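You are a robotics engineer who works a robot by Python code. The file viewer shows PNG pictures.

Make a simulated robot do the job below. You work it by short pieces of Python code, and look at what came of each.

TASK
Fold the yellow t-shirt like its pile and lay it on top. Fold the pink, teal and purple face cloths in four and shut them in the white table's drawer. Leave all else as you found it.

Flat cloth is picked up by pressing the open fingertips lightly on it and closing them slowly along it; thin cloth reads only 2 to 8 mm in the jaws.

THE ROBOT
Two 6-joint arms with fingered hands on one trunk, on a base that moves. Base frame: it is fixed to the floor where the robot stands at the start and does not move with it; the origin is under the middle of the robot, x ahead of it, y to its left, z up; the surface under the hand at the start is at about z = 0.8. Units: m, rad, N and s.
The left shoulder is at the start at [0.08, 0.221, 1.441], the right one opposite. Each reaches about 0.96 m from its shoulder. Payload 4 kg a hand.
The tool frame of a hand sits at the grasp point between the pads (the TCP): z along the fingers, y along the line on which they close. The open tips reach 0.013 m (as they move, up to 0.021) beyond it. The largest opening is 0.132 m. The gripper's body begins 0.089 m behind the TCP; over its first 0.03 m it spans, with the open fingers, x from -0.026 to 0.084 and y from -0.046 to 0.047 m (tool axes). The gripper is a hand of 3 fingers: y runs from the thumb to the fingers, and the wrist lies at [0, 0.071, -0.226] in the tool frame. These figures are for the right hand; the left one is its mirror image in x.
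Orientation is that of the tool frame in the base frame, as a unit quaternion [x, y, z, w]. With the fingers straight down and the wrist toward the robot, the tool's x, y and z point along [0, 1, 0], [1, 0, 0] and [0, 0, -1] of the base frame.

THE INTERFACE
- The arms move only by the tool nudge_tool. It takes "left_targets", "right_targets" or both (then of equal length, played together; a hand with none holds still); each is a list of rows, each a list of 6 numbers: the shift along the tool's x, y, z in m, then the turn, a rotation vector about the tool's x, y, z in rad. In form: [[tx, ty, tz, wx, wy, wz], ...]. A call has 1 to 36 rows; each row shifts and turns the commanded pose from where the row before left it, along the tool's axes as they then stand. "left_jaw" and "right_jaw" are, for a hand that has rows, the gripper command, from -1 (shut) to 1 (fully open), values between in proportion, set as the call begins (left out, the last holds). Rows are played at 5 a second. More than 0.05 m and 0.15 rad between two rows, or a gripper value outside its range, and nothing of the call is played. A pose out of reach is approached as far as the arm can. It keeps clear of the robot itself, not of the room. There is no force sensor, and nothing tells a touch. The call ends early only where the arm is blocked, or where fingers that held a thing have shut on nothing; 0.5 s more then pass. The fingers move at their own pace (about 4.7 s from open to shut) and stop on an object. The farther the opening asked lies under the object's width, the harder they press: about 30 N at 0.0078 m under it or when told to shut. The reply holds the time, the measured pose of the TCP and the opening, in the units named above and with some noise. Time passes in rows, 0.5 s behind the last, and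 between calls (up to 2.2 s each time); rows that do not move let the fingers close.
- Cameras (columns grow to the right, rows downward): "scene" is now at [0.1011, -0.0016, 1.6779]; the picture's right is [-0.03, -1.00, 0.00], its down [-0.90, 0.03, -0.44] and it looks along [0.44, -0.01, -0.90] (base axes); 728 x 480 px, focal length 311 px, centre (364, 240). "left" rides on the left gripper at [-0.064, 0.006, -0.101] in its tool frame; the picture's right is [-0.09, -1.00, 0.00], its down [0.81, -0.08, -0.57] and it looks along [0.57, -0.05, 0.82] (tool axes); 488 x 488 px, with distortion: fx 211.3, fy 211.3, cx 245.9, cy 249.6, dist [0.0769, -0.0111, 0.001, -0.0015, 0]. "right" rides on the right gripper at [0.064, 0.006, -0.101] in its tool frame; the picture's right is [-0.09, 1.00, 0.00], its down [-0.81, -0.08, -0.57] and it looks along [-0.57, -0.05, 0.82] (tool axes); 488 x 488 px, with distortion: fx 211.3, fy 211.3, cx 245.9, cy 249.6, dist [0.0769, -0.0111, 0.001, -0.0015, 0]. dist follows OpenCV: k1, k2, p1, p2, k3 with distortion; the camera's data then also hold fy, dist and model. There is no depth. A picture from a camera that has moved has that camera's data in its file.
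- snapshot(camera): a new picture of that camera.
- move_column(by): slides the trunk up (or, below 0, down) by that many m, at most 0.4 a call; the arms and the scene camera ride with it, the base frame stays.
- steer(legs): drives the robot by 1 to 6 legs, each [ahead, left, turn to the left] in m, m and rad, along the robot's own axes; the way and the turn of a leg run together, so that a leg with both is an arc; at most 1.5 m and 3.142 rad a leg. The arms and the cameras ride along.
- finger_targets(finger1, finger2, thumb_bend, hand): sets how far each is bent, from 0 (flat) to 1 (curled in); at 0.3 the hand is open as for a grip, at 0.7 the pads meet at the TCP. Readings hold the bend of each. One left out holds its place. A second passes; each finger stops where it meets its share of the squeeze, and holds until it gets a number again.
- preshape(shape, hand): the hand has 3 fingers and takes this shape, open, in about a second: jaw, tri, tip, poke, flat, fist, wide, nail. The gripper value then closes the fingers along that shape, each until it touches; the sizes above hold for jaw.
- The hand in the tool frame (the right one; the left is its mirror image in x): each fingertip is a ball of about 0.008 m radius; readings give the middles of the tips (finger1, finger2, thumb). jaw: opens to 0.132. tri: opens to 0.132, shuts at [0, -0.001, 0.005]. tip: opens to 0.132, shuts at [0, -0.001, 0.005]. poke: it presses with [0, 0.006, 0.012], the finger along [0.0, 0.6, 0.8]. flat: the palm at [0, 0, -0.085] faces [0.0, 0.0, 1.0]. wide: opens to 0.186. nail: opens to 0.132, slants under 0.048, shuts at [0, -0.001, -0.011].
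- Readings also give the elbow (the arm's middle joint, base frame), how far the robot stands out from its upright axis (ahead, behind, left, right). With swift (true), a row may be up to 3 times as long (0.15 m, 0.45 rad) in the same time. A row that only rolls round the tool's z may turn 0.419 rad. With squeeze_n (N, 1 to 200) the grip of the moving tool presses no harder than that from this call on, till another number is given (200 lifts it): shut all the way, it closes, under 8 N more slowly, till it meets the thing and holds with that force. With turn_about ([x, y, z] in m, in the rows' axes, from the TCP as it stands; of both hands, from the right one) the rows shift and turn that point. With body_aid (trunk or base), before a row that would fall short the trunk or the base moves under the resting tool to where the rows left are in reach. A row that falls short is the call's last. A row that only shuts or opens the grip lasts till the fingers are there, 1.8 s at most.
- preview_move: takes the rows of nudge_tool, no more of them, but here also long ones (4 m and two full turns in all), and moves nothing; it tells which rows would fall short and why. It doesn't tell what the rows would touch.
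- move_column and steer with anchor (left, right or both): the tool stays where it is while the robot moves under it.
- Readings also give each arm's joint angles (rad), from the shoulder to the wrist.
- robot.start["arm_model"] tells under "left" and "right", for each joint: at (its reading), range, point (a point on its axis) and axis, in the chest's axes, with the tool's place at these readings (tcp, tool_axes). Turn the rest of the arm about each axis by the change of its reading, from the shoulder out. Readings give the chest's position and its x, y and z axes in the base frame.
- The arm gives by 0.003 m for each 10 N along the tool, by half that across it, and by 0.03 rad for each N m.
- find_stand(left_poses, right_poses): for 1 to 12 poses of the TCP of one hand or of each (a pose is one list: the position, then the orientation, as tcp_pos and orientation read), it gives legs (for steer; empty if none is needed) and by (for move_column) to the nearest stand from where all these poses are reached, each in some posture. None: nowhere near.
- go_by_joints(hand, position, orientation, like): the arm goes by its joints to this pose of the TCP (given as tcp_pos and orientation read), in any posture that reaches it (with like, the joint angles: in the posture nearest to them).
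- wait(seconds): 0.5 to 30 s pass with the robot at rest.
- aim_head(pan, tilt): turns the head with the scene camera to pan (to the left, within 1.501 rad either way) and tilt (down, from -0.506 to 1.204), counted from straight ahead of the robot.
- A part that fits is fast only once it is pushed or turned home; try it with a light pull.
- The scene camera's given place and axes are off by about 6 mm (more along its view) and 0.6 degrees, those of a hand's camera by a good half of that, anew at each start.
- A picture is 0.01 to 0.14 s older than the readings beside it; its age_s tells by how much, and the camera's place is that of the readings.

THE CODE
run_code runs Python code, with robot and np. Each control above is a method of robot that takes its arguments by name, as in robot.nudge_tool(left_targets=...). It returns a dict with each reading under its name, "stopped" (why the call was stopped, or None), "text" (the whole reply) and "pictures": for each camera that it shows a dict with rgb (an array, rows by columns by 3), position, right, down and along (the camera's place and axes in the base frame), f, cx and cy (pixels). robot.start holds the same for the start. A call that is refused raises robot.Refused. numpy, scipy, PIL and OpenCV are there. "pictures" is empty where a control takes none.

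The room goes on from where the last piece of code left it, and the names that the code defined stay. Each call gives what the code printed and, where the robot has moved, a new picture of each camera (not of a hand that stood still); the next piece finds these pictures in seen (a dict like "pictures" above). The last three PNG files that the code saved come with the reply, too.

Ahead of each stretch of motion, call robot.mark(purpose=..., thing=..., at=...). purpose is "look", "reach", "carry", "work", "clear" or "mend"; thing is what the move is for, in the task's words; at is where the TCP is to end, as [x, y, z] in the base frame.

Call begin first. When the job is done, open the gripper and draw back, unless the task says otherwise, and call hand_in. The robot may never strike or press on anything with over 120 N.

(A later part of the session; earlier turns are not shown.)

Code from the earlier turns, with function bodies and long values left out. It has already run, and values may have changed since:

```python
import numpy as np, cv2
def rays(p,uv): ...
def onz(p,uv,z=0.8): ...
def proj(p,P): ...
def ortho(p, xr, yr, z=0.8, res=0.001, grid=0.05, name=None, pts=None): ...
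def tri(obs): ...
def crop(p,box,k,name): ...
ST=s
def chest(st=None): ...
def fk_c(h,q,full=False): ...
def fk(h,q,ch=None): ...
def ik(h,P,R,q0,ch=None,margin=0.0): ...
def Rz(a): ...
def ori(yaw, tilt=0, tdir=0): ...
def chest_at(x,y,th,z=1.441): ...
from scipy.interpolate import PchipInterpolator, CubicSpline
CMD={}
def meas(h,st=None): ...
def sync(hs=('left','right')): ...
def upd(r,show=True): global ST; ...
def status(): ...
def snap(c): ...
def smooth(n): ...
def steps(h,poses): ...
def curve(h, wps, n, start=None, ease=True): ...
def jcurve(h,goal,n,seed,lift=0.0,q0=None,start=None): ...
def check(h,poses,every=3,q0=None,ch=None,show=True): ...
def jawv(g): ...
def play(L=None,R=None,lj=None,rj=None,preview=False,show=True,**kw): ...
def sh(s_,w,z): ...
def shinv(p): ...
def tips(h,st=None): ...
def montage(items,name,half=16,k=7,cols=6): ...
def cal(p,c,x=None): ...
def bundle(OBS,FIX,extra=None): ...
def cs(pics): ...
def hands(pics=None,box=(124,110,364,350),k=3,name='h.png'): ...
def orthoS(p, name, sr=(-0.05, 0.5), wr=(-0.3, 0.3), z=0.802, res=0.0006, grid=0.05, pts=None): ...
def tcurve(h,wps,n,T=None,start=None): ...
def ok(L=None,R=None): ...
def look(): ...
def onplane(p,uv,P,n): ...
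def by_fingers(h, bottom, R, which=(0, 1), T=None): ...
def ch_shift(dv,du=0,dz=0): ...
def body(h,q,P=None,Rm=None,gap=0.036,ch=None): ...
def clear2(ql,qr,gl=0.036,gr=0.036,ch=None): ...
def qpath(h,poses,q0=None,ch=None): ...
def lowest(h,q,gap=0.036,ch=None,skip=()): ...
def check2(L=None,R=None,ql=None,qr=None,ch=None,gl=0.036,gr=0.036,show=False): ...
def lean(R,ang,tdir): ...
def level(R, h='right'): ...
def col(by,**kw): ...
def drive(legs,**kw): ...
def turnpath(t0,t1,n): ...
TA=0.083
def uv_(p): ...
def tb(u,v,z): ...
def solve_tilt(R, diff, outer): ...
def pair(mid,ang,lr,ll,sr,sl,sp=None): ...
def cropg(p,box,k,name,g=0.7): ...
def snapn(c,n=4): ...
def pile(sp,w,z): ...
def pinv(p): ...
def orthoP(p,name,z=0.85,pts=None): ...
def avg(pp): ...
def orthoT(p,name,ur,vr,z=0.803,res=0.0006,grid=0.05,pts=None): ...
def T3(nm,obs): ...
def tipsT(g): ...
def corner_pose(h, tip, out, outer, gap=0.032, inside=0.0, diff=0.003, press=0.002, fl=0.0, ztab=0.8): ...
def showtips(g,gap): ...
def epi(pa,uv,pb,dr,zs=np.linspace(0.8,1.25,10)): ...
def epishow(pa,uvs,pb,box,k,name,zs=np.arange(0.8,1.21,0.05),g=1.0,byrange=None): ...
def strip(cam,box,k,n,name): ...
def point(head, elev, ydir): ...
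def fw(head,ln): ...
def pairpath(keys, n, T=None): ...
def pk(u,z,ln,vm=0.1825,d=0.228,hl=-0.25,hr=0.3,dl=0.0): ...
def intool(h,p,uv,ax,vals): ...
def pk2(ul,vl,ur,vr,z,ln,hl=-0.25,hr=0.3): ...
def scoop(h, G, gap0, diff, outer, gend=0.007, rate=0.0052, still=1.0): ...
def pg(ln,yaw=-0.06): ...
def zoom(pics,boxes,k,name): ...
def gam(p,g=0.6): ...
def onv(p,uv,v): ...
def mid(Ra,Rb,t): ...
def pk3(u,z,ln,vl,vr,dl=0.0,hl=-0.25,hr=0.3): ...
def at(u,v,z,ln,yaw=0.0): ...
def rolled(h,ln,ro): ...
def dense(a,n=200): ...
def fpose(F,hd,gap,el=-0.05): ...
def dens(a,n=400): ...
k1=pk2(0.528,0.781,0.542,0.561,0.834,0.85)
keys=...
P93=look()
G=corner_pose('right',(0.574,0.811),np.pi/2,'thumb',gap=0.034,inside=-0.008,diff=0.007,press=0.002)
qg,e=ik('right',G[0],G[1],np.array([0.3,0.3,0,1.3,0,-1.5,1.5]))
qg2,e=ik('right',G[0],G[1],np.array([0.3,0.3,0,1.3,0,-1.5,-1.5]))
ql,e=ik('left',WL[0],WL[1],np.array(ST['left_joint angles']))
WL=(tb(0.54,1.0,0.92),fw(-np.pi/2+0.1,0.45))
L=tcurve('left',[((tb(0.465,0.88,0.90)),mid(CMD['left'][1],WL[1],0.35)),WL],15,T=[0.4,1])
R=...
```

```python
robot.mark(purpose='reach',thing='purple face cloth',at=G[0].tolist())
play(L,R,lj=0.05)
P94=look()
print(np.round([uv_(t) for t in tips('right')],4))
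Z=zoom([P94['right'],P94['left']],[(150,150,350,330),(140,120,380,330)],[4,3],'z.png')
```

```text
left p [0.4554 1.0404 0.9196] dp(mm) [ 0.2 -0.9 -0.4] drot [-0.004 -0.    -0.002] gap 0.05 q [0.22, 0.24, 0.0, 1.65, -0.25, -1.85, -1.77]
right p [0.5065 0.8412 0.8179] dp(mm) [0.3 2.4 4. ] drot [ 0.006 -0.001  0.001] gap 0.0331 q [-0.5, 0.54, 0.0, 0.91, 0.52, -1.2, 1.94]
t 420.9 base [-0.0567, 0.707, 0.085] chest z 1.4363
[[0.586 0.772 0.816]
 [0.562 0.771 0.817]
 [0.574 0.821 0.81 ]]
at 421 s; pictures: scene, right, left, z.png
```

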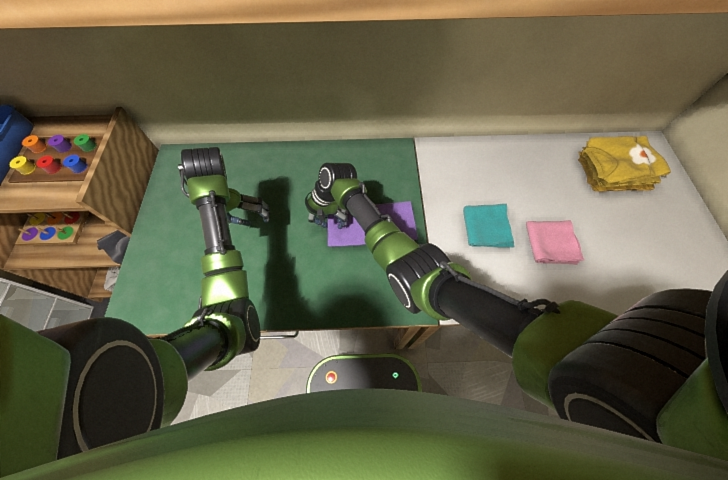

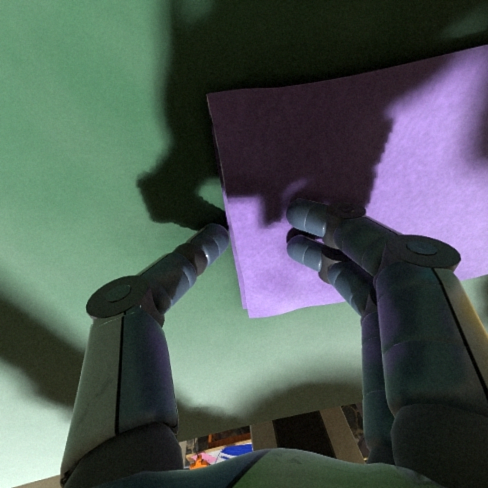

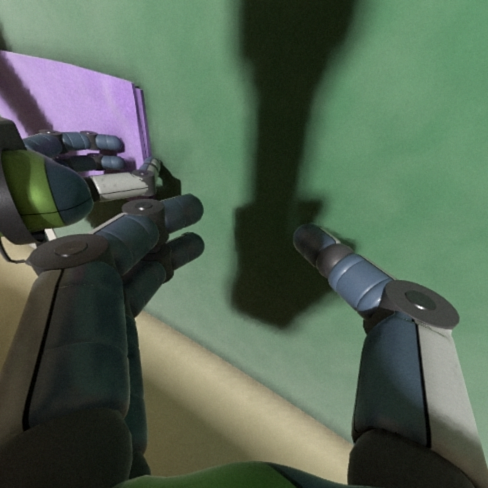

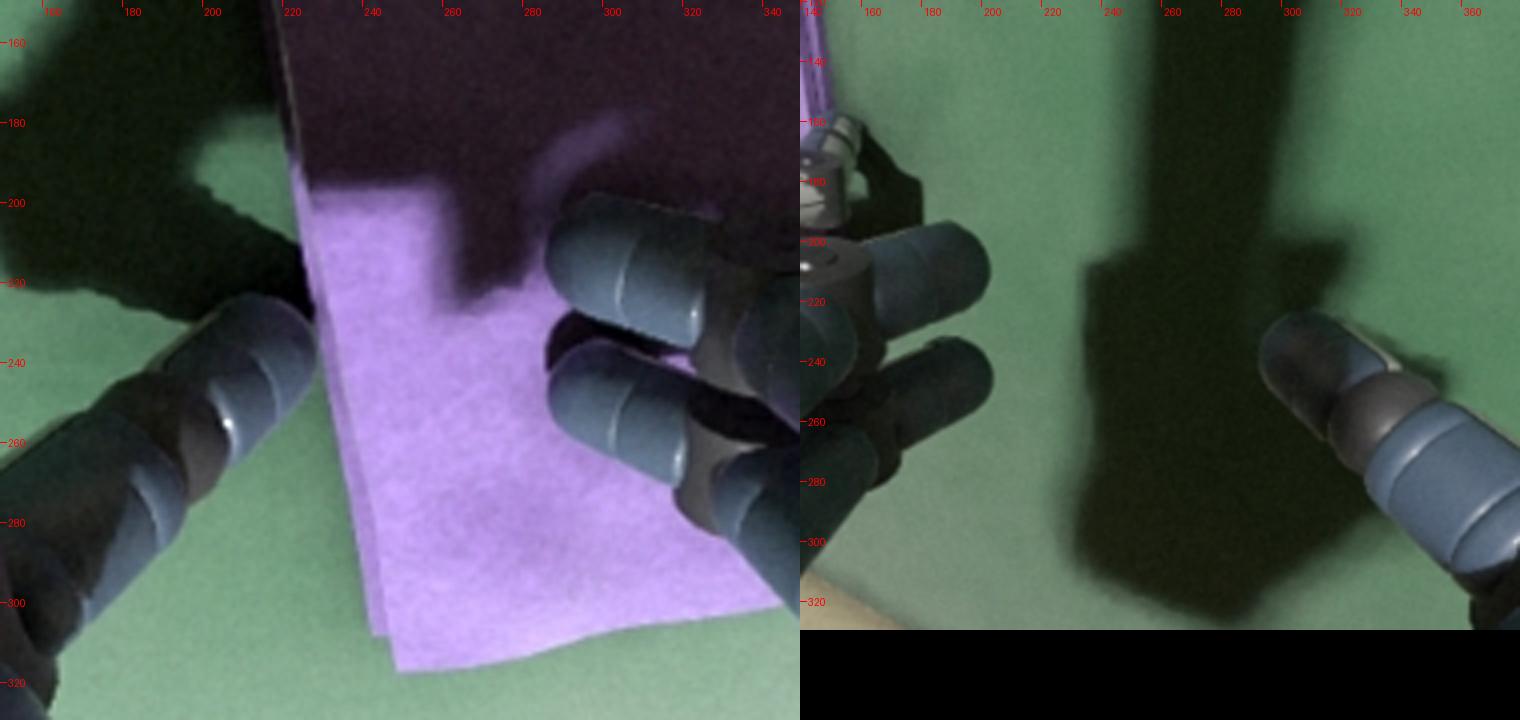

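```python
rows=scoop('right',G,0.034,0.007,'thumb');rows+= [rows[-1]]*2
robot.mark(purpose='work',thing='purple face cloth',at=rows[-1][0].tolist())
play(None,rows,rj=0.0)
pl,Rl=CMD['right']
R=curve('right',[(pl+Rz(TA)@np.array([0,-0.008,0.04]),Rl)],4)
play(None,R)
P95=look()
Z=zoom([P95['right'],P95['left']],[(150,120,350,330),(0,60,200,260)],[4,4],'z.png')
```

```text
left p [0.4559 1.0402 0.9196] dp(mm) [ 0.7 -1.1 -0.4] drot [-0.004 -0.    -0.002] gap 0.05 q [0.22, 0.24, 0.0, 1.65, -0.25, -1.86, -1.77]
right p [0.5084 0.8279 0.8166] dp(mm) [1.1 2.1 2.7] drot [ 0.002 -0.    -0.002] gap 0.0014 q [-0.55, 0.6, 0.0, 0.8, 0.33, -1.22, 2.03]
t 423.1 base [-0.0567, 0.7069, 0.085] chest z 1.4363
left p [0.4561 1.0406 0.9194] dp(mm) [ 0.9 -0.7 -0.6] drot [-0.004 -0.    -0.002] gap 0.05 q [0.22, 0.24, 0.0, 1.66, -0.25, -1.86, -1.77]
right p [0.5076 0.8187 0.8535] dp(mm) [-0.3  0.8 -0.4] drot [ 0.     0.002 -0.002] gap 0.0018 q [-0.54, 0.55, 0.0, 1.01, 0.31, -1.37, 2.07]
t 425.0 base [-0.0567, 0.707, 0.085] chest z 1.4363
at 425 s; pictures: scene, right, z.png
```

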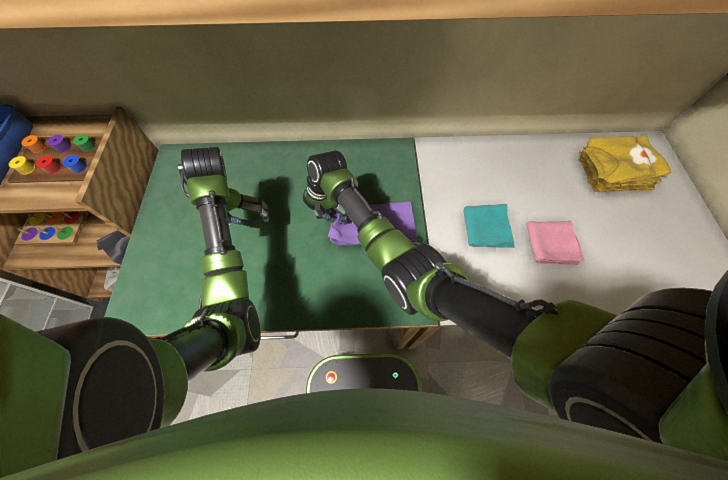

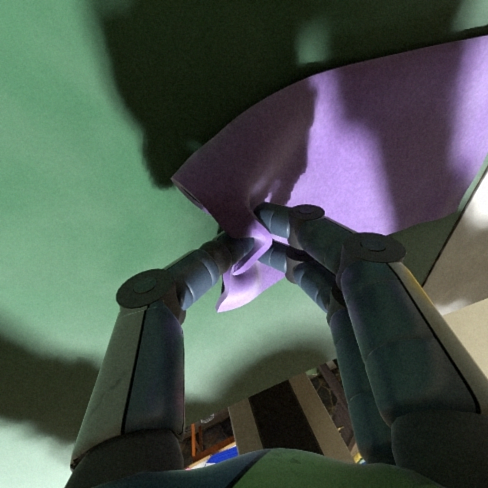

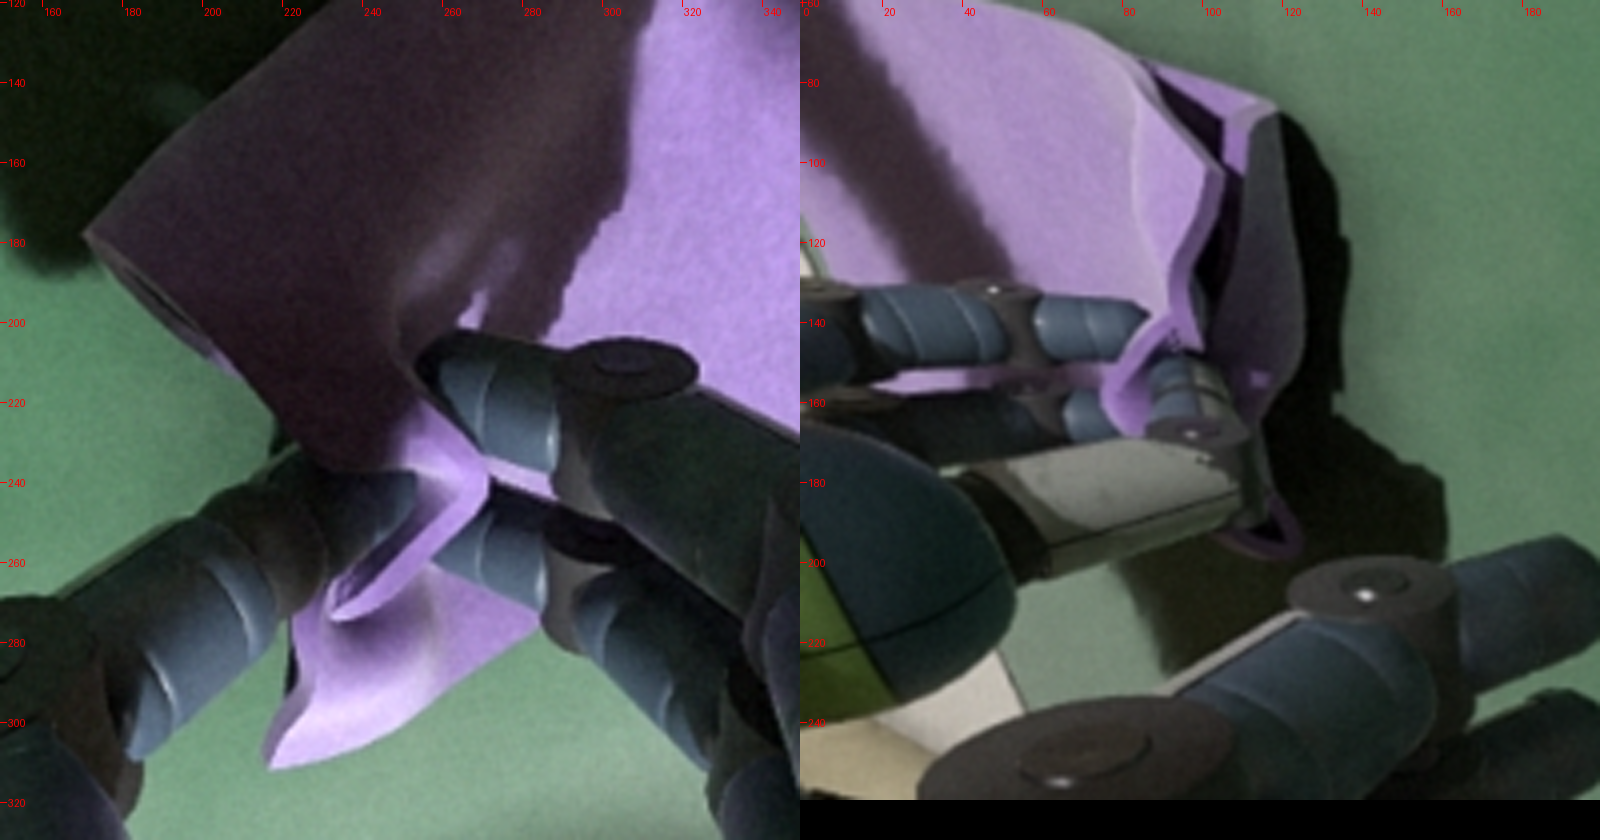

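```python
P96=look()
Z=zoom([gam(P96['left'],0.6),gam(P96['scene'],0.7)],[(50,60,170,220),(300,180,400,260)],[7,7],'z.png')
Z2=zoom([gam(P96['right'],0.55)],[(160,160,310,320)],[7],'z2.png')
print(ST['right_fingertips'])
```

```text
[[0.0121, 0.0056, 0.0045], [-0.0114, 0.0062, 0.0043], [-0.0008, -0.0105, 0.003]]
at 425 s; pictures: z.png, z2.png
```

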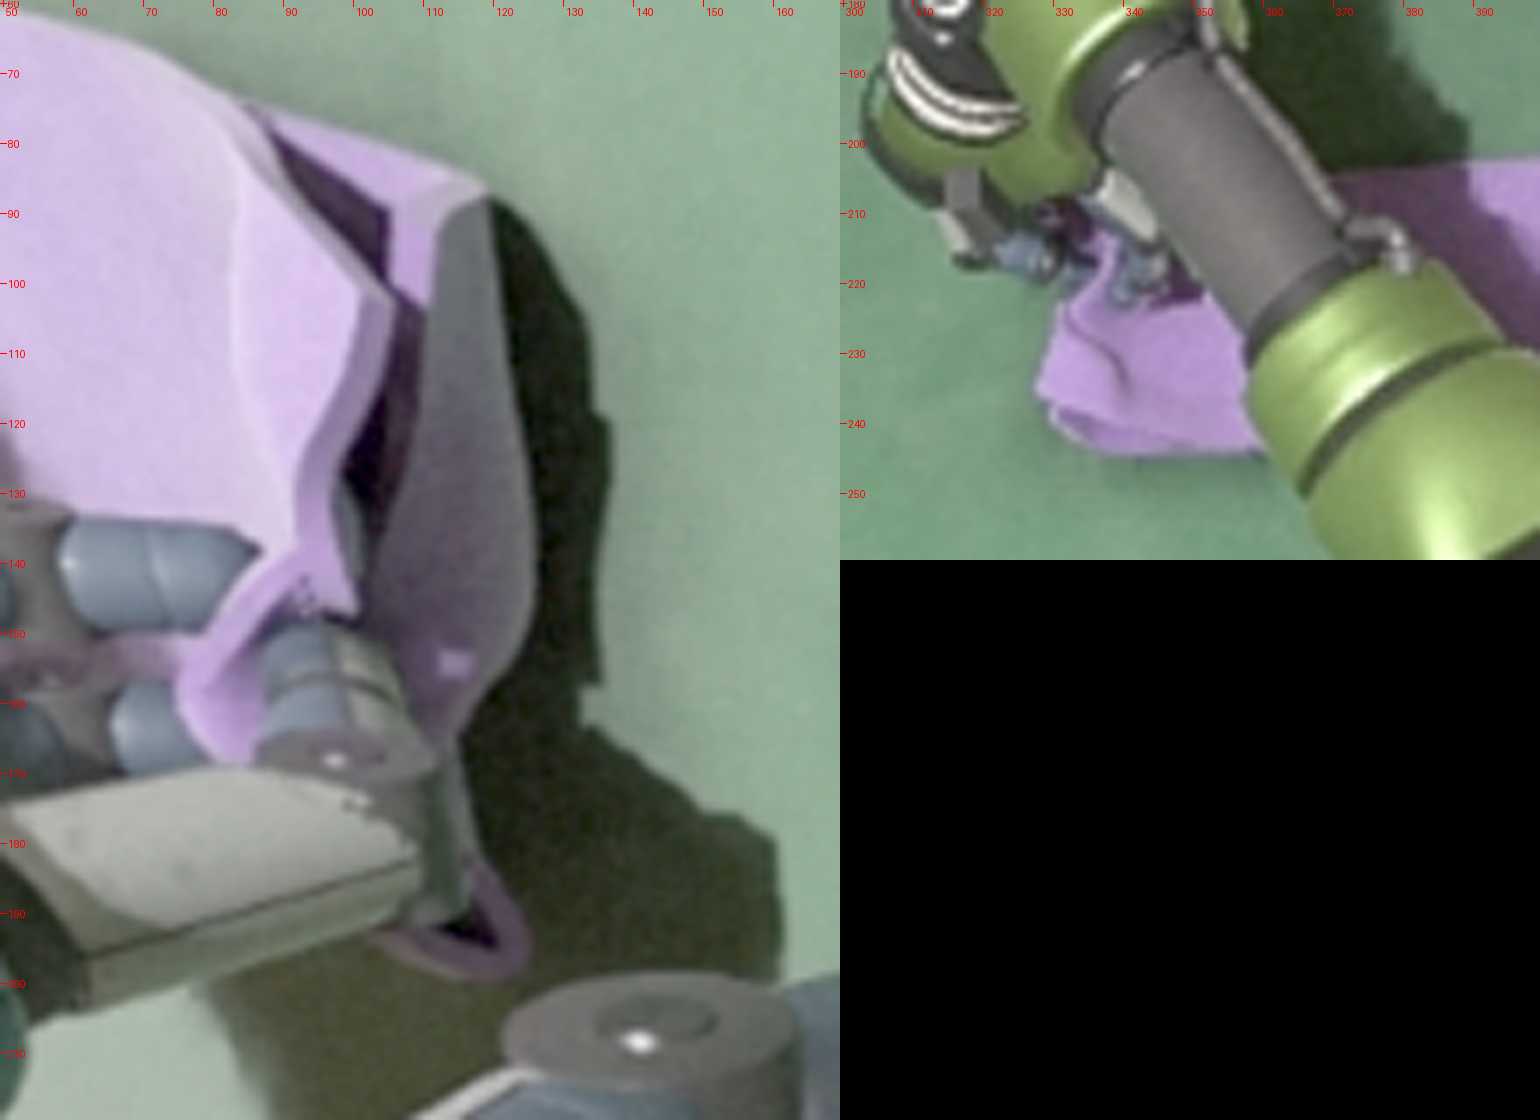

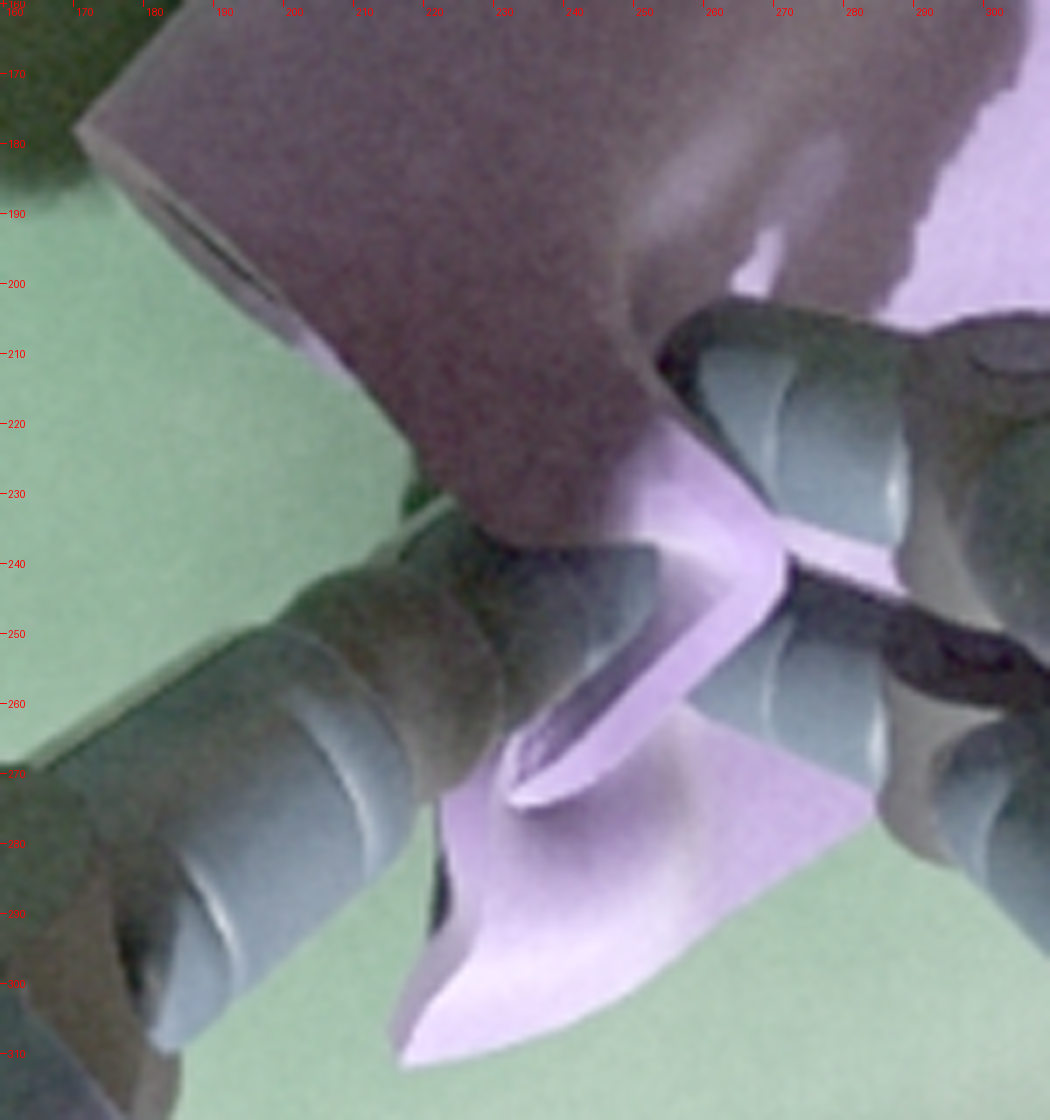

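```python
ve=0.533
def k4(dv,z,ln,yaw,u): return (tb(u,ve+dv,z),pg(ln,yaw))
print(uv_(CMD['right'][0]))
keysA=[k4(0.198,0.888,-0.1,0.02,0.578),k4(0.143,0.905,0.25,0.04,0.581)]
keysB=[k4(0.088,0.89,0.55,0.055,0.585),k4(0.048,0.86,0.72,0.06,0.588),k4(0.025,0.843,0.85,0.06,0.589)]
RA=curve('right',keysA,9);RB=curve('right',keysB,11,start=RA[-1])
check2(None,RA+RB,gl=0.05,gr=0.002)
robot.mark(purpose='work',thing='purple face cloth',at=keysB[-1][0].tolist())
play(None,RA)
P97=look()
Z=zoom([gam(P97['left'],0.7),gam(P97['right'],0.7)],[(0,40,200,240),(140,120,340,340)],[4,4],'z.png')
```

```text
[0.574 0.773 0.854]
right err 11.9mm@19 dq 0.37 margin 0.18(j3) low (0.831, 'tip') umax 0.678 vmin 0.288 top 1.18 end [0.28, 0.73, 0.0, 0.21, 1.34, -1.81, 0.9]
clearance (0.113, 'tip', 'palm') @ 0
left p [0.4562 1.0401 0.9194] dp(mm) [ 1.  -1.2 -0.6] drot [-0.004 -0.    -0.002] gap 0.05 q [0.22, 0.24, 0.0, 1.66, -0.25, -1.86, -1.77]
right p [0.5227 0.7221 0.9045] dp(mm) [-0.3  0.3 -0.5] drot [-0.003  0.     0.   ] gap 0.0022 q [-0.12, 0.34, 0.0, 1.38, 0.94, -1.59, 1.74]
t 427.3 base [-0.0567, 0.707, 0.085] chest z 1.4363
at 427 s; pictures: scene, right, z.png
```

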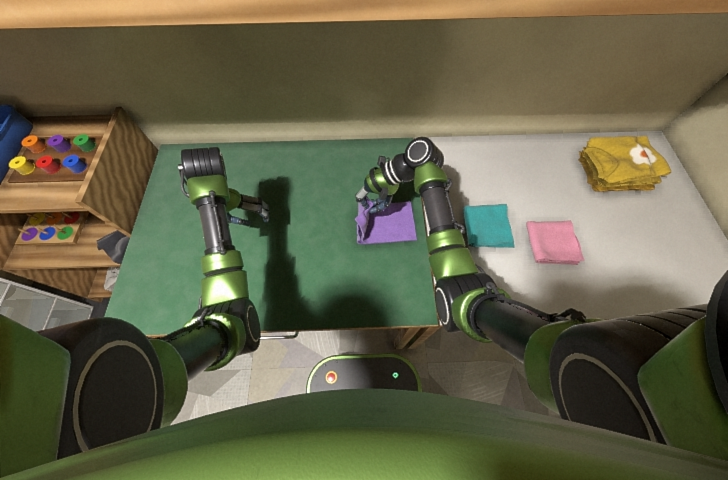

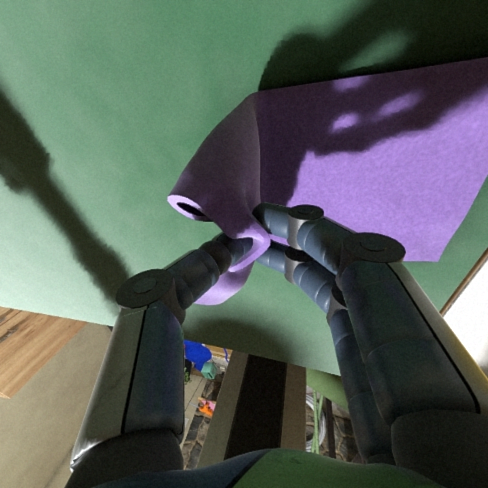

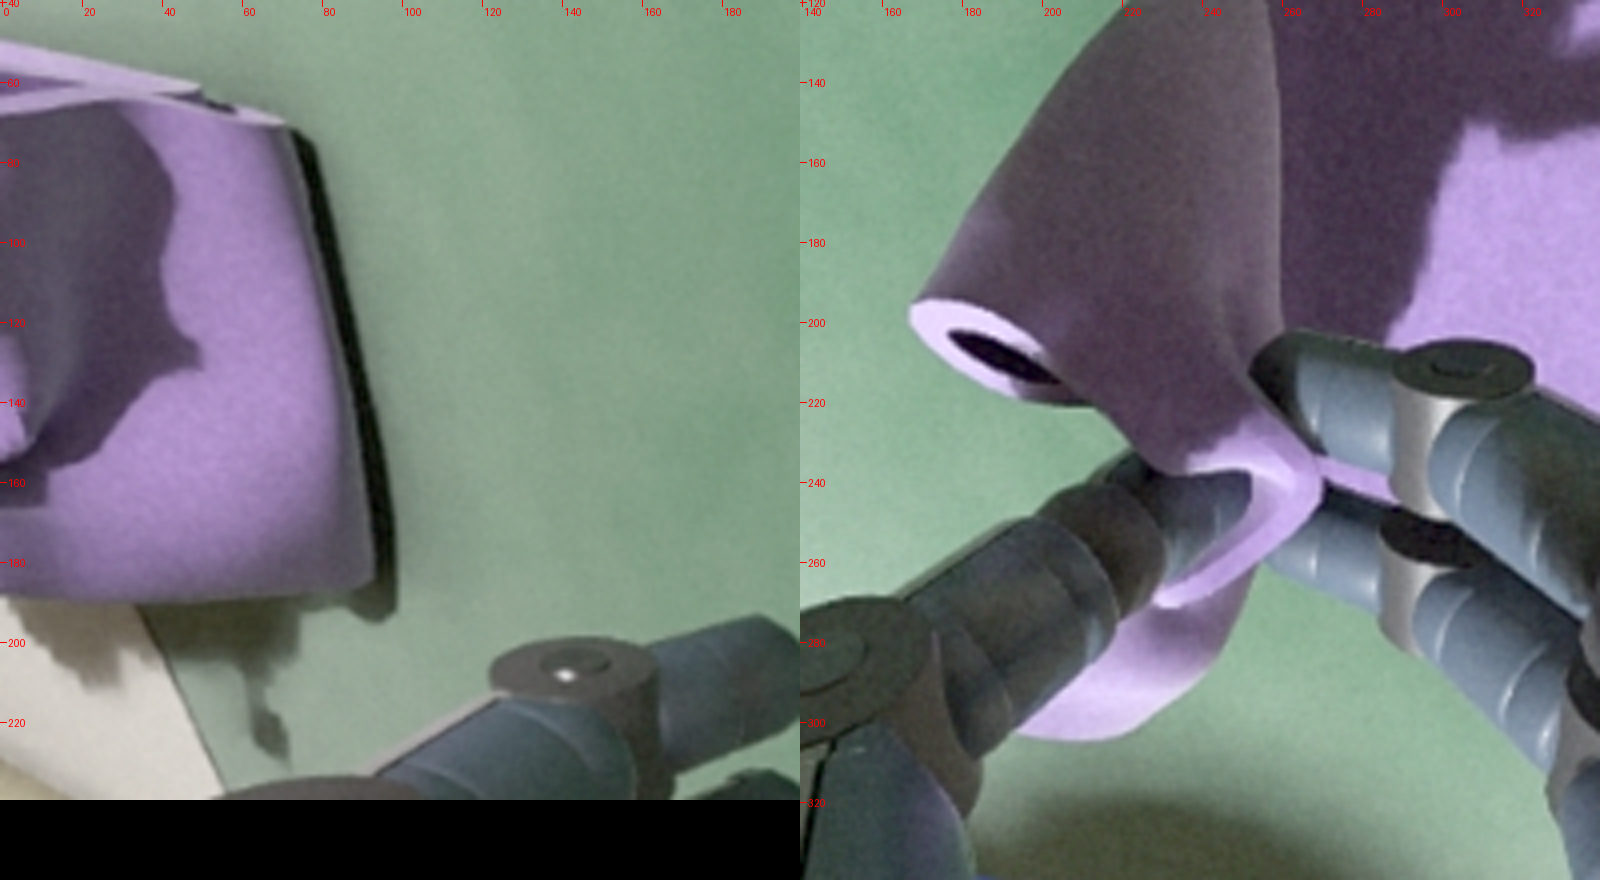

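```python
GL=corner_pose('left',(0.585,0.68),np.pi/2,'thumb',gap=0.05,inside=-0.012,diff=0.014,press=0.002)
for dz in (-0.04,-0.08,-0.12):
    ch=ch_shift(0,0,dz)
    a=ik('left',*CMD['left'],np.array(ST['left_joint angles']),ch);b=ik('right',*CMD['right'],np.array(ST['right_joint angles']),ch)
    c=ik('right',*keysB[-1],np.array([0.28,0.5,0,0.9,1.34,-1.8,0.9]),ch);d=ik('left',*GL,np.array(ST['left_joint angles']),ch)
    print(dz,[(np.round(x[0],2).tolist(),round(x[1],4)) for x in (a,b,c,d)])
```

```text
-0.04 [([0.22, 0.28, 0.0, 1.72, -0.27, -1.96, -1.8], np.float64(0.0)), ([-0.12, 0.36, 0.0, 1.46, 0.95, -1.65, 1.82], np.float64(0.0)), ([0.28, 0.6, 0.0, 0.57, 1.41, -1.87, 1.14], np.float64(0.0)), ([-0.5, 0.57, 0.0, 0.98, -0.36, -1.75, -1.1], np.float64(0.0))]
-0.08 [([0.22, 0.3, 0.0, 1.78, -0.27, -2.01, -1.83], np.float64(0.0138)), ([-0.12, 0.38, 0.0, 1.55, 0.96, -1.71, 1.91], np.float64(0.0)), ([0.28, 0.51, 0.0, 0.85, 1.47, -1.9, 1.34], np.float64(0.0)), ([-0.5, 0.56, 0.0, 1.12, -0.37, -1.86, -1.14], np.float64(0.0))]
-0.12 [([0.23, 0.31, 0.0, 1.83, -0.26, -2.01, -1.85], np.float64(0.0405)), ([-0.12, 0.41, 0.0, 1.62, 0.97, -1.77, 1.99], np.float64(0.0)), ([0.28, 0.47, 0.0, 1.04, 1.52, -1.91, 1.49], np.float64(0.0)), ([-0.5, 0.56, 0.0, 1.22, -0.39, -1.96, -1.19], np.float64(0.0))]
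at 427 s; pictures: none, as the robot has not moved
```

```python
keep={h:CMD[h] for h in CMD}
col(-0.045,anchor='both')
print([np.round((meas(h)[0]-keep[h][0])*1000,1) for h in keep])
sync()
RB=curve('right',keysB,11)
check2(None,RB,gl=0.05,gr=0.002)
play(None,RB)
P98=look()
orthoT(P98['scene'],'o.png',(0.42,0.75),(0.42,0.8),z=0.812,res=0.0004)
```

```text
left p [0.4562 1.04   0.92  ] dp(mm) [ 1.  -1.2 -0.6] drot [-0.004 -0.    -0.002] gap 0.05 q [0.22, 0.27, 0.0, 1.74, -0.26, -1.97, -1.8]
right p [0.523  0.7224 0.9052] dp(mm) [-0.3  0.3 -0.5] drot [-0.003  0.     0.   ] gap 0.0022 q [-0.12, 0.35, 0.0, 1.49, 0.95, -1.66, 1.83]
t 428.6 base [-0.0567, 0.707, 0.085] chest z 1.3925
[array([ 1. , -1.3,  0. ]), array([0. , 0.6, 0.2])]
right err 0.0mm@3 dq 0.16 margin 0.13(j5) low (0.825, 'tip') umax 0.679 vmin 0.284 top 1.16 end [0.28, 0.58, 0.0, 0.61, 1.42, -1.88, 1.16]
clearance (0.248, 'tip', 'finger') @ 0
left p [0.4562 1.0396 0.9195] dp(mm) [ 0.  -0.4 -0.5] drot [-0.     0.002 -0.   ] gap 0.05 q [0.22, 0.27, 0.0, 1.74, -0.26, -1.97, -1.8]
right p [0.5404 0.6046 0.8414] dp(mm) [-0.3 -0.3 -1.6] drot [ 0.003  0.004 -0.001] gap 0.0022 q [0.28, 0.56, 0.0, 0.65, 1.43, -1.88, 1.18]
t 431.9 base [-0.0567, 0.707, 0.085] chest z 1.3927
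at 432 s; pictures: scene, right, o.png
```

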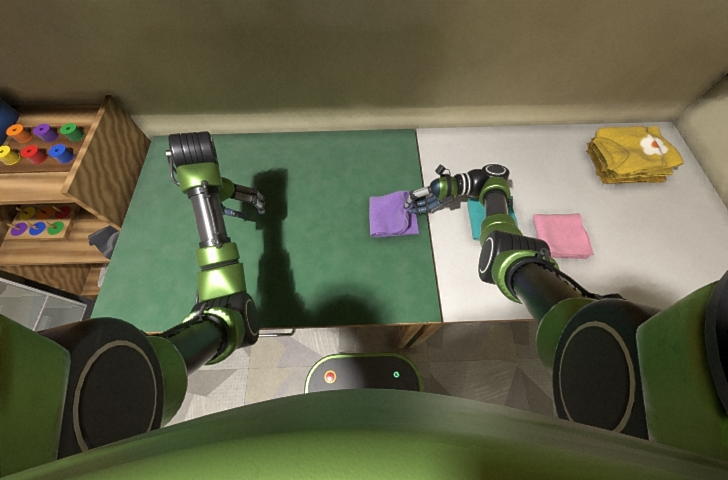

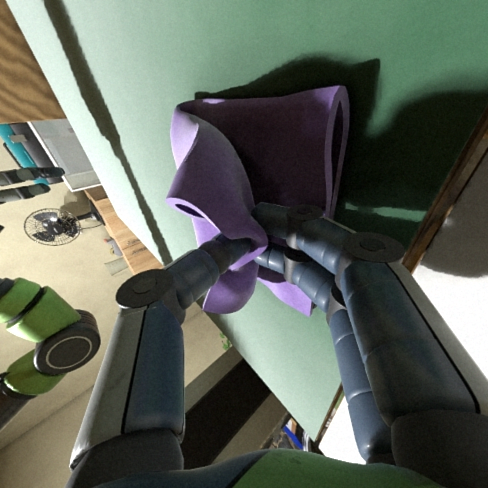

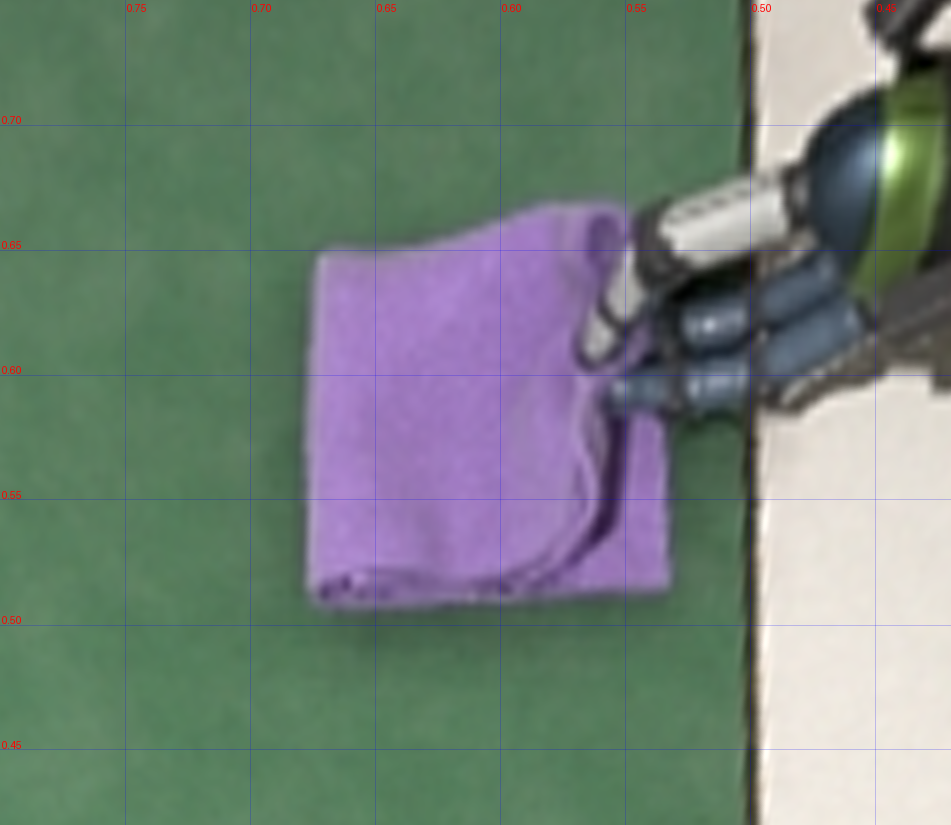

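```python
R=curve('right',[k4(0.014,0.841,0.87,0.06,0.590)],3)
keysC=[k4(0.010,0.846,0.87,0.06,0.589),k4(-0.025,0.856,0.87,0.06,0.585),k4(-0.06,0.90,0.8,0.1,0.565)]
RC=tcurve('right',keysC,11,T=[0.36,0.68,1],start=R[-1])
check2(None,R+RC,gl=0.05,gr=0.028)
```

```text
right err 22.3mm@13 dq 0.17 margin 0.00(j5) low (0.813, 'tip') umax 0.680 vmin 0.216 top 1.06 end [0.41, 0.48, 0.0, 0.98, 1.42, -2.01, 1.42]
clearance (0.302, 'upper', 'upper') @ 0
at 432 s; pictures: none, as the robot has not moved
```

```python
WR=(tb(0.40,0.43,0.96),fw(0.25,1.0))
r1=k4(0.010,0.846,0.87,0.06,0.589);r2=k4(-0.025,0.857,0.87,0.0,0.583)
RC1=tcurve('right',[r1,r2],7,T=[0.55,1],start=R[-1])
keysC=[r1,r2,(tb(0.545,0.465,0.90),mid(r2[1],WR[1],0.25)),WR]
RC=tcurve('right',keysC,26,T=[0.15,0.29,0.5,1],start=R[-1])
GL=corner_pose('left',(0.58,0.671),np.pi/2,'thumb',gap=0.05,inside=-0.012,diff=0.014,press=0.002)
preL=(GL[0]+Rz(TA)@np.array([0,0.045,0.055]),GL[1])
LC=[CMD['left']]*6+curve('left',[preL],20)
check2([CMD['left']]*3+LC,R+RC,gl=0.05,gr=0.028)
st=steps('right',R+RC);print(np.linalg.norm(st[:,:3],axis=1).round(3),np.linalg.norm(st[:,3:],axis=1).round(2))
print(uv_(GL[0]),np.round(Rz(-TA)@GL[1],2))
```

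```text
left err 0.0mm@0 dq 0.05 margin 0.03(j5) low (0.852, 'tip') umax 0.638 vmin 0.634 top 1.21 end [-0.45, 0.49, 0.0, 1.28, -0.39, -1.93, -1.23]
right err 87.5mm@19 dq 0.17 margin 0.00(j5) low (0.813, 'tip') umax 0.680 vmin 0.229 top 1.11 end [0.52, -0.46, 0.0, 2.44, 0.21, -1.76, -0.71]
clearance (0.247, 'finger', 'tip') @ 28
[0.002 0.006 0.002 0.    0.    0.001 0.002 0.003 0.008 0.013 0.014 0.013
 0.015 0.017 0.016 0.014 0.013 0.013 0.013 0.014 0.014 0.014 0.014 0.015
 0.015 0.015 0.013 0.008 0.003] [0.   0.01 0.   0.   0.   0.   0.   0.   0.02 0.02 0.02 0.1  0.12 0.12
 0.12 0.12 0.16 0.16 0.16 0.16 0.16 0.16 0.16 0.16 0.16 0.16 0.13 0.08
 0.03]
[0.58  0.652 0.819] [[ 1.   -0.   -0.  ]
 [-0.   -0.96 -0.28]
 [ 0.    0.28 -0.96]]
at 432 s; pictures: none, as the robot has not moved
```

```python
r2=k4(-0.025,0.857,0.83,0.0,0.583)
RC1=tcurve('right',[r1,r2],8,T=[0.55,1],start=R[-1])[:-1]
qa,e=ik('right',*RC1[-1],np.array(ST['right_joint angles']));print(qa.round(2),e)
WR=(tb(0.42,0.43,0.96),fw(0.25,1.0))
RC2=jcurve('right',WR,20,np.array([0.52,-0.46,0,2.44,0.21,-1.76,-0.71]),lift=0.02,q0=qa,start=RC1[-1])
RC=RC1+RC2
LC=[CMD['left']]*5+curve('left',[preL],22)
check2([CMD['left']]*3+LC,R+RC,gl=0.05,gr=0.028)
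st=steps('right',R+RC);print(np.linalg.norm(st[:,:3],axis=1).round(3),np.linalg.norm(st[:,3:],axis=1).round(2))
print(np.round([uv_(r[0]) for r in RC],3)[::2])
```

```text
[ 0.37  0.53  0.    0.75  1.42 -1.91  1.25] 7.909121305801841e-13
left err 0.0mm@0 dq 0.05 margin 0.03(j5) low (0.852, 'tip') umax 0.638 vmin 0.634 top 1.21 end [-0.45, 0.49, 0.0, 1.28, -0.39, -1.93, -1.23]
right err 0.0mm@0 dq 0.12 margin 0.09(j5) low (0.804, 'tip') umax 0.680 vmin 0.240 top 1.05 end [0.47, -0.4, 0.0, 2.4, 0.2, -1.77, -0.66]
clearance (0.236, 'finger', 'tip') @ 28
[0.002 0.006 0.002 0.    0.001 0.002 0.003 0.006 0.014 0.014 0.002 0.007
 0.01  0.011 0.009 0.009 0.009 0.01  0.012 0.013 0.015 0.016 0.018 0.019
 0.021 0.022 0.023 0.02  0.013 0.004] [0.   0.01 0.   0.   0.   0.   0.   0.02 0.03 0.02 0.03 0.08 0.13 0.15
 0.15 0.15 0.15 0.15 0.15 0.15 0.15 0.15 0.14 0.14 0.14 0.14 0.14 0.11
 0.07 0.02]
[[0.59  0.547 0.841]
 [0.59  0.545 0.843]
 [0.588 0.539 0.848]
 [0.584 0.513 0.856]
 [0.583 0.507 0.848]
 [0.58  0.492 0.834]
 [0.574 0.476 0.83 ]
 [0.564 0.46  0.836]
 [0.549 0.448 0.85 ]
 [0.528 0.439 0.871]
 [0.5   0.434 0.896]
 [0.468 0.431 0.923]
 [0.433 0.43  0.95 ]
 [0.42  0.43  0.96 ]]
at 432 s; pictures: none, as the robot has not moved
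```

```python
n=28
RC2=jcurve('right',WR,22,np.array([0.52,-0.46,0,2.44,0.21,-1.76,-0.71]),q0=qa,start=RC1[-1])
oris=[r[1] for r in RC1[:6]]+[r[1] for r in RC2]
T=np.array([0,4,8,13,19,28])/28
Pk=np.array([R[-1][0],r1[0],tb(0.582,0.505,0.858),tb(0.567,0.467,0.872),tb(0.525,0.437,0.905),WR[0]])
tt=np.arange(1,n+1)/n
pp=PchipInterpolator(np.r_[-0.05,T,1.05],np.vstack([Pk[:1],Pk,Pk[-1:]]))(tt)
RC=list(zip(pp,oris))
LC=[CMD['left']]*5+curve('left',[preL],23)
check2([CMD['left']]*3+LC,R+RC,gl=0.05,gr=0.028)
st=steps('right',R+RC);print(np.linalg.norm(st[:,:3],axis=1).round(3),np.linalg.norm(st[:,3:],axis=1).round(3))
print([round(float((np.array(tipsT(0.028))@r[1].T+r[0])[:,2].min()-0.008),3) for r in RC])
```

```text
left err 0.0mm@0 dq 0.04 margin 0.03(j5) low (0.852, 'tip') umax 0.638 vmin 0.634 top 1.21 end [-0.45, 0.49, 0.0, 1.28, -0.39, -1.93, -1.23]
right err 0.0mm@29 dq 0.13 margin 0.03(j5) low (0.813, 'tip') umax 0.680 vmin 0.236 top 1.09 end [0.47, -0.4, 0.0, 2.4, 0.2, -1.77, -0.66]
clearance (0.236, 'finger', 'tip') @ 30
[0.002 0.006 0.002 0.001 0.001 0.002 0.002 0.006 0.011 0.013 0.011 0.009
 0.009 0.009 0.008 0.008 0.009 0.01  0.011 0.011 0.011 0.011 0.012 0.015
 0.017 0.018 0.017 0.015 0.013 0.008 0.003] [0.004 0.011 0.004 0.    0.    0.    0.    0.019 0.027 0.034 0.068 0.113
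 0.136 0.135 0.135 0.135 0.134 0.134 0.133 0.132 0.131 0.13  0.129 0.128
 0.127 0.126 0.124 0.123 0.102 0.06  0.02 ]
[0.813, 0.815, 0.816, 0.818, 0.82, 0.824, 0.827, 0.83, 0.833, 0.835, 0.839, 0.843, 0.848, 0.854, 0.861, 0.869, 0.878, 0.881, 0.885, 0.889, 0.895, 0.901, 0.908, 0.914, 0.92, 0.926, 0.929, 0.93]
at 432 s; pictures: none, as the robot has not moved
```

```python
play(None,R,show=False)
robot.mark(purpose='clear',thing='purple face cloth',at=WR[0].tolist())
play(LC,RC,rj=0.028)
P99=look()
orthoT(P99['scene'],'o.png',(0.42,0.75),(0.42,0.8),z=0.812,res=0.0004)
orthoT(P99['left'],'o2.png',(0.45,0.72),(0.48,0.75),z=0.812,res=0.0003)
```

```text
left p [0.5196 0.7429 0.8745] dp(mm) [-0.7  0.7  0.1] drot [-0.001  0.002  0.002] gap 0.05 q [-0.45, 0.48, 0.0, 1.3, -0.4, -1.94, -1.23]
right p [0.3819 0.4626 0.9591] dp(mm) [-1.  -0.7 -0.9] drot [0.005 0.002 0.   ] gap 0.0288 q [0.49, -0.41, 0.0, 2.41, 0.21, -1.77, -0.67]
t 440.2 base [-0.0567, 0.707, 0.085] chest z 1.3927
at 440 s; pictures: scene, right, left, o.png, o2.png
```

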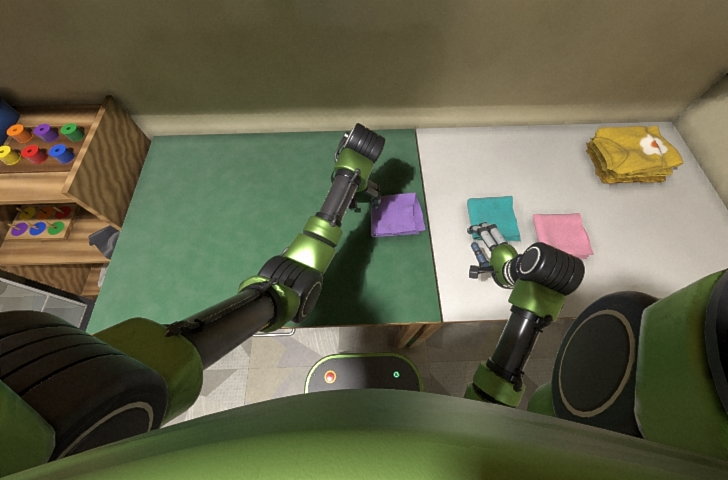

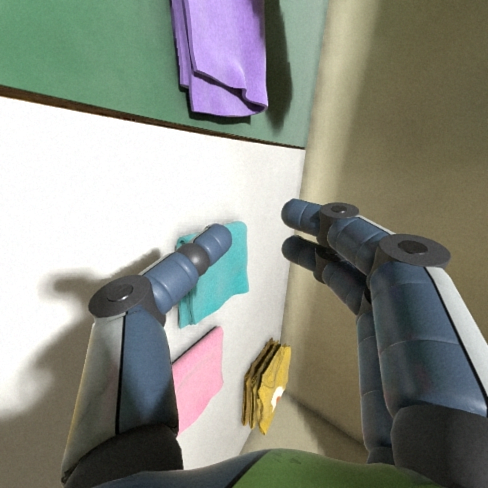

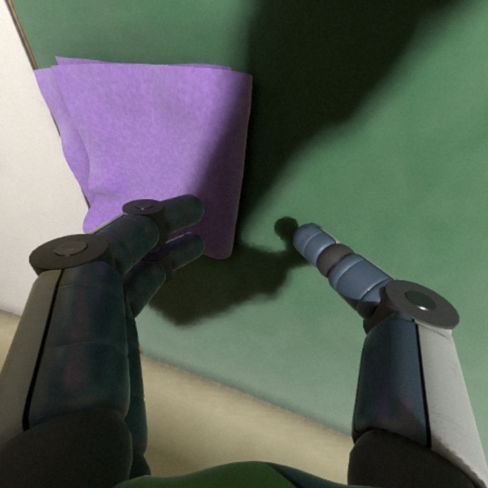

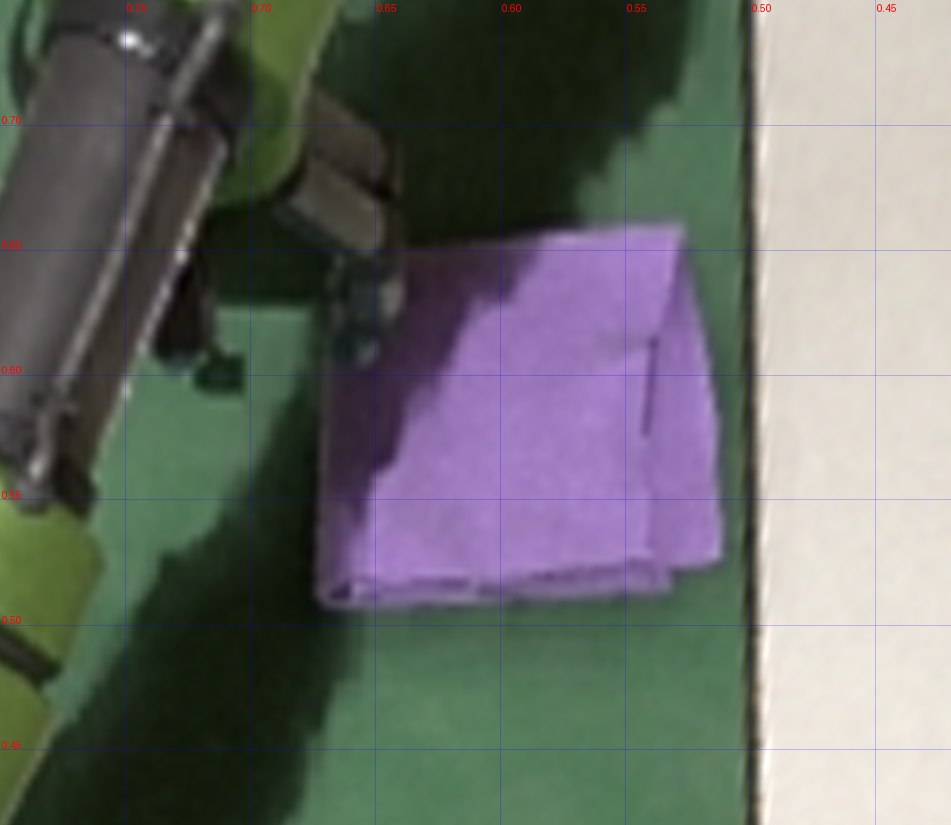

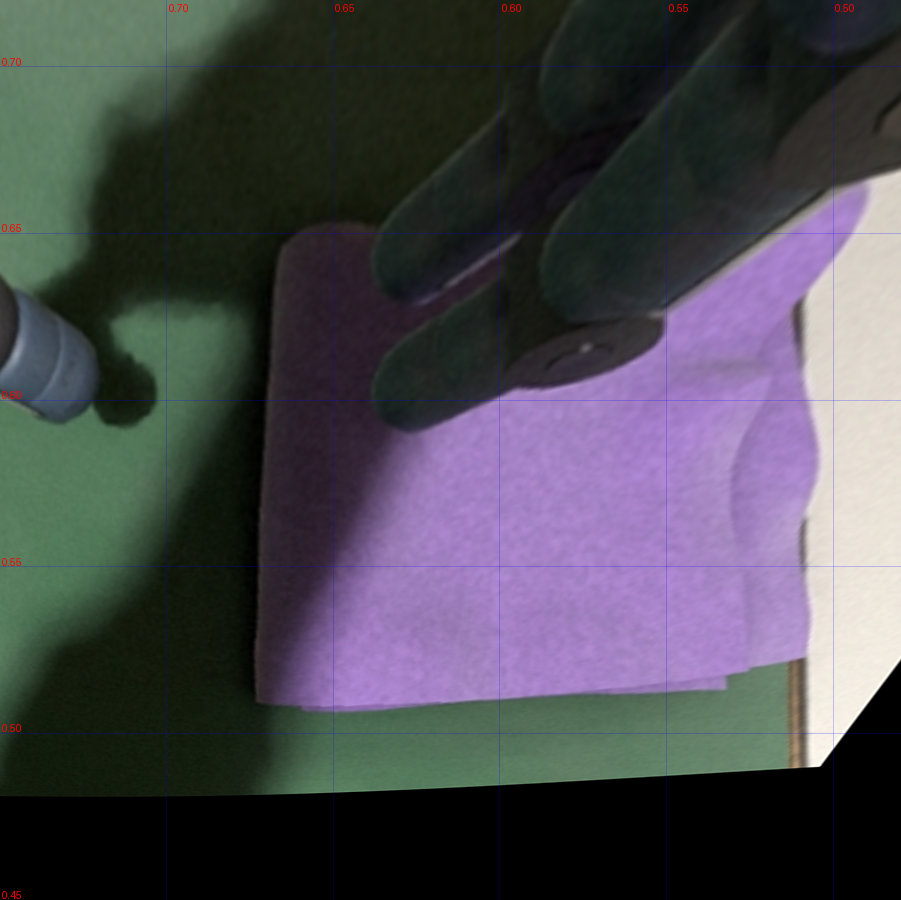

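```python
Z=zoom([gam(P99['right'],0.8),gam(P99['scene'],0.8)],[(160,0,290,130),(360,185,440,245)],[7,8],'z.png')
```

```text
at 440 s; pictures: z.png
```

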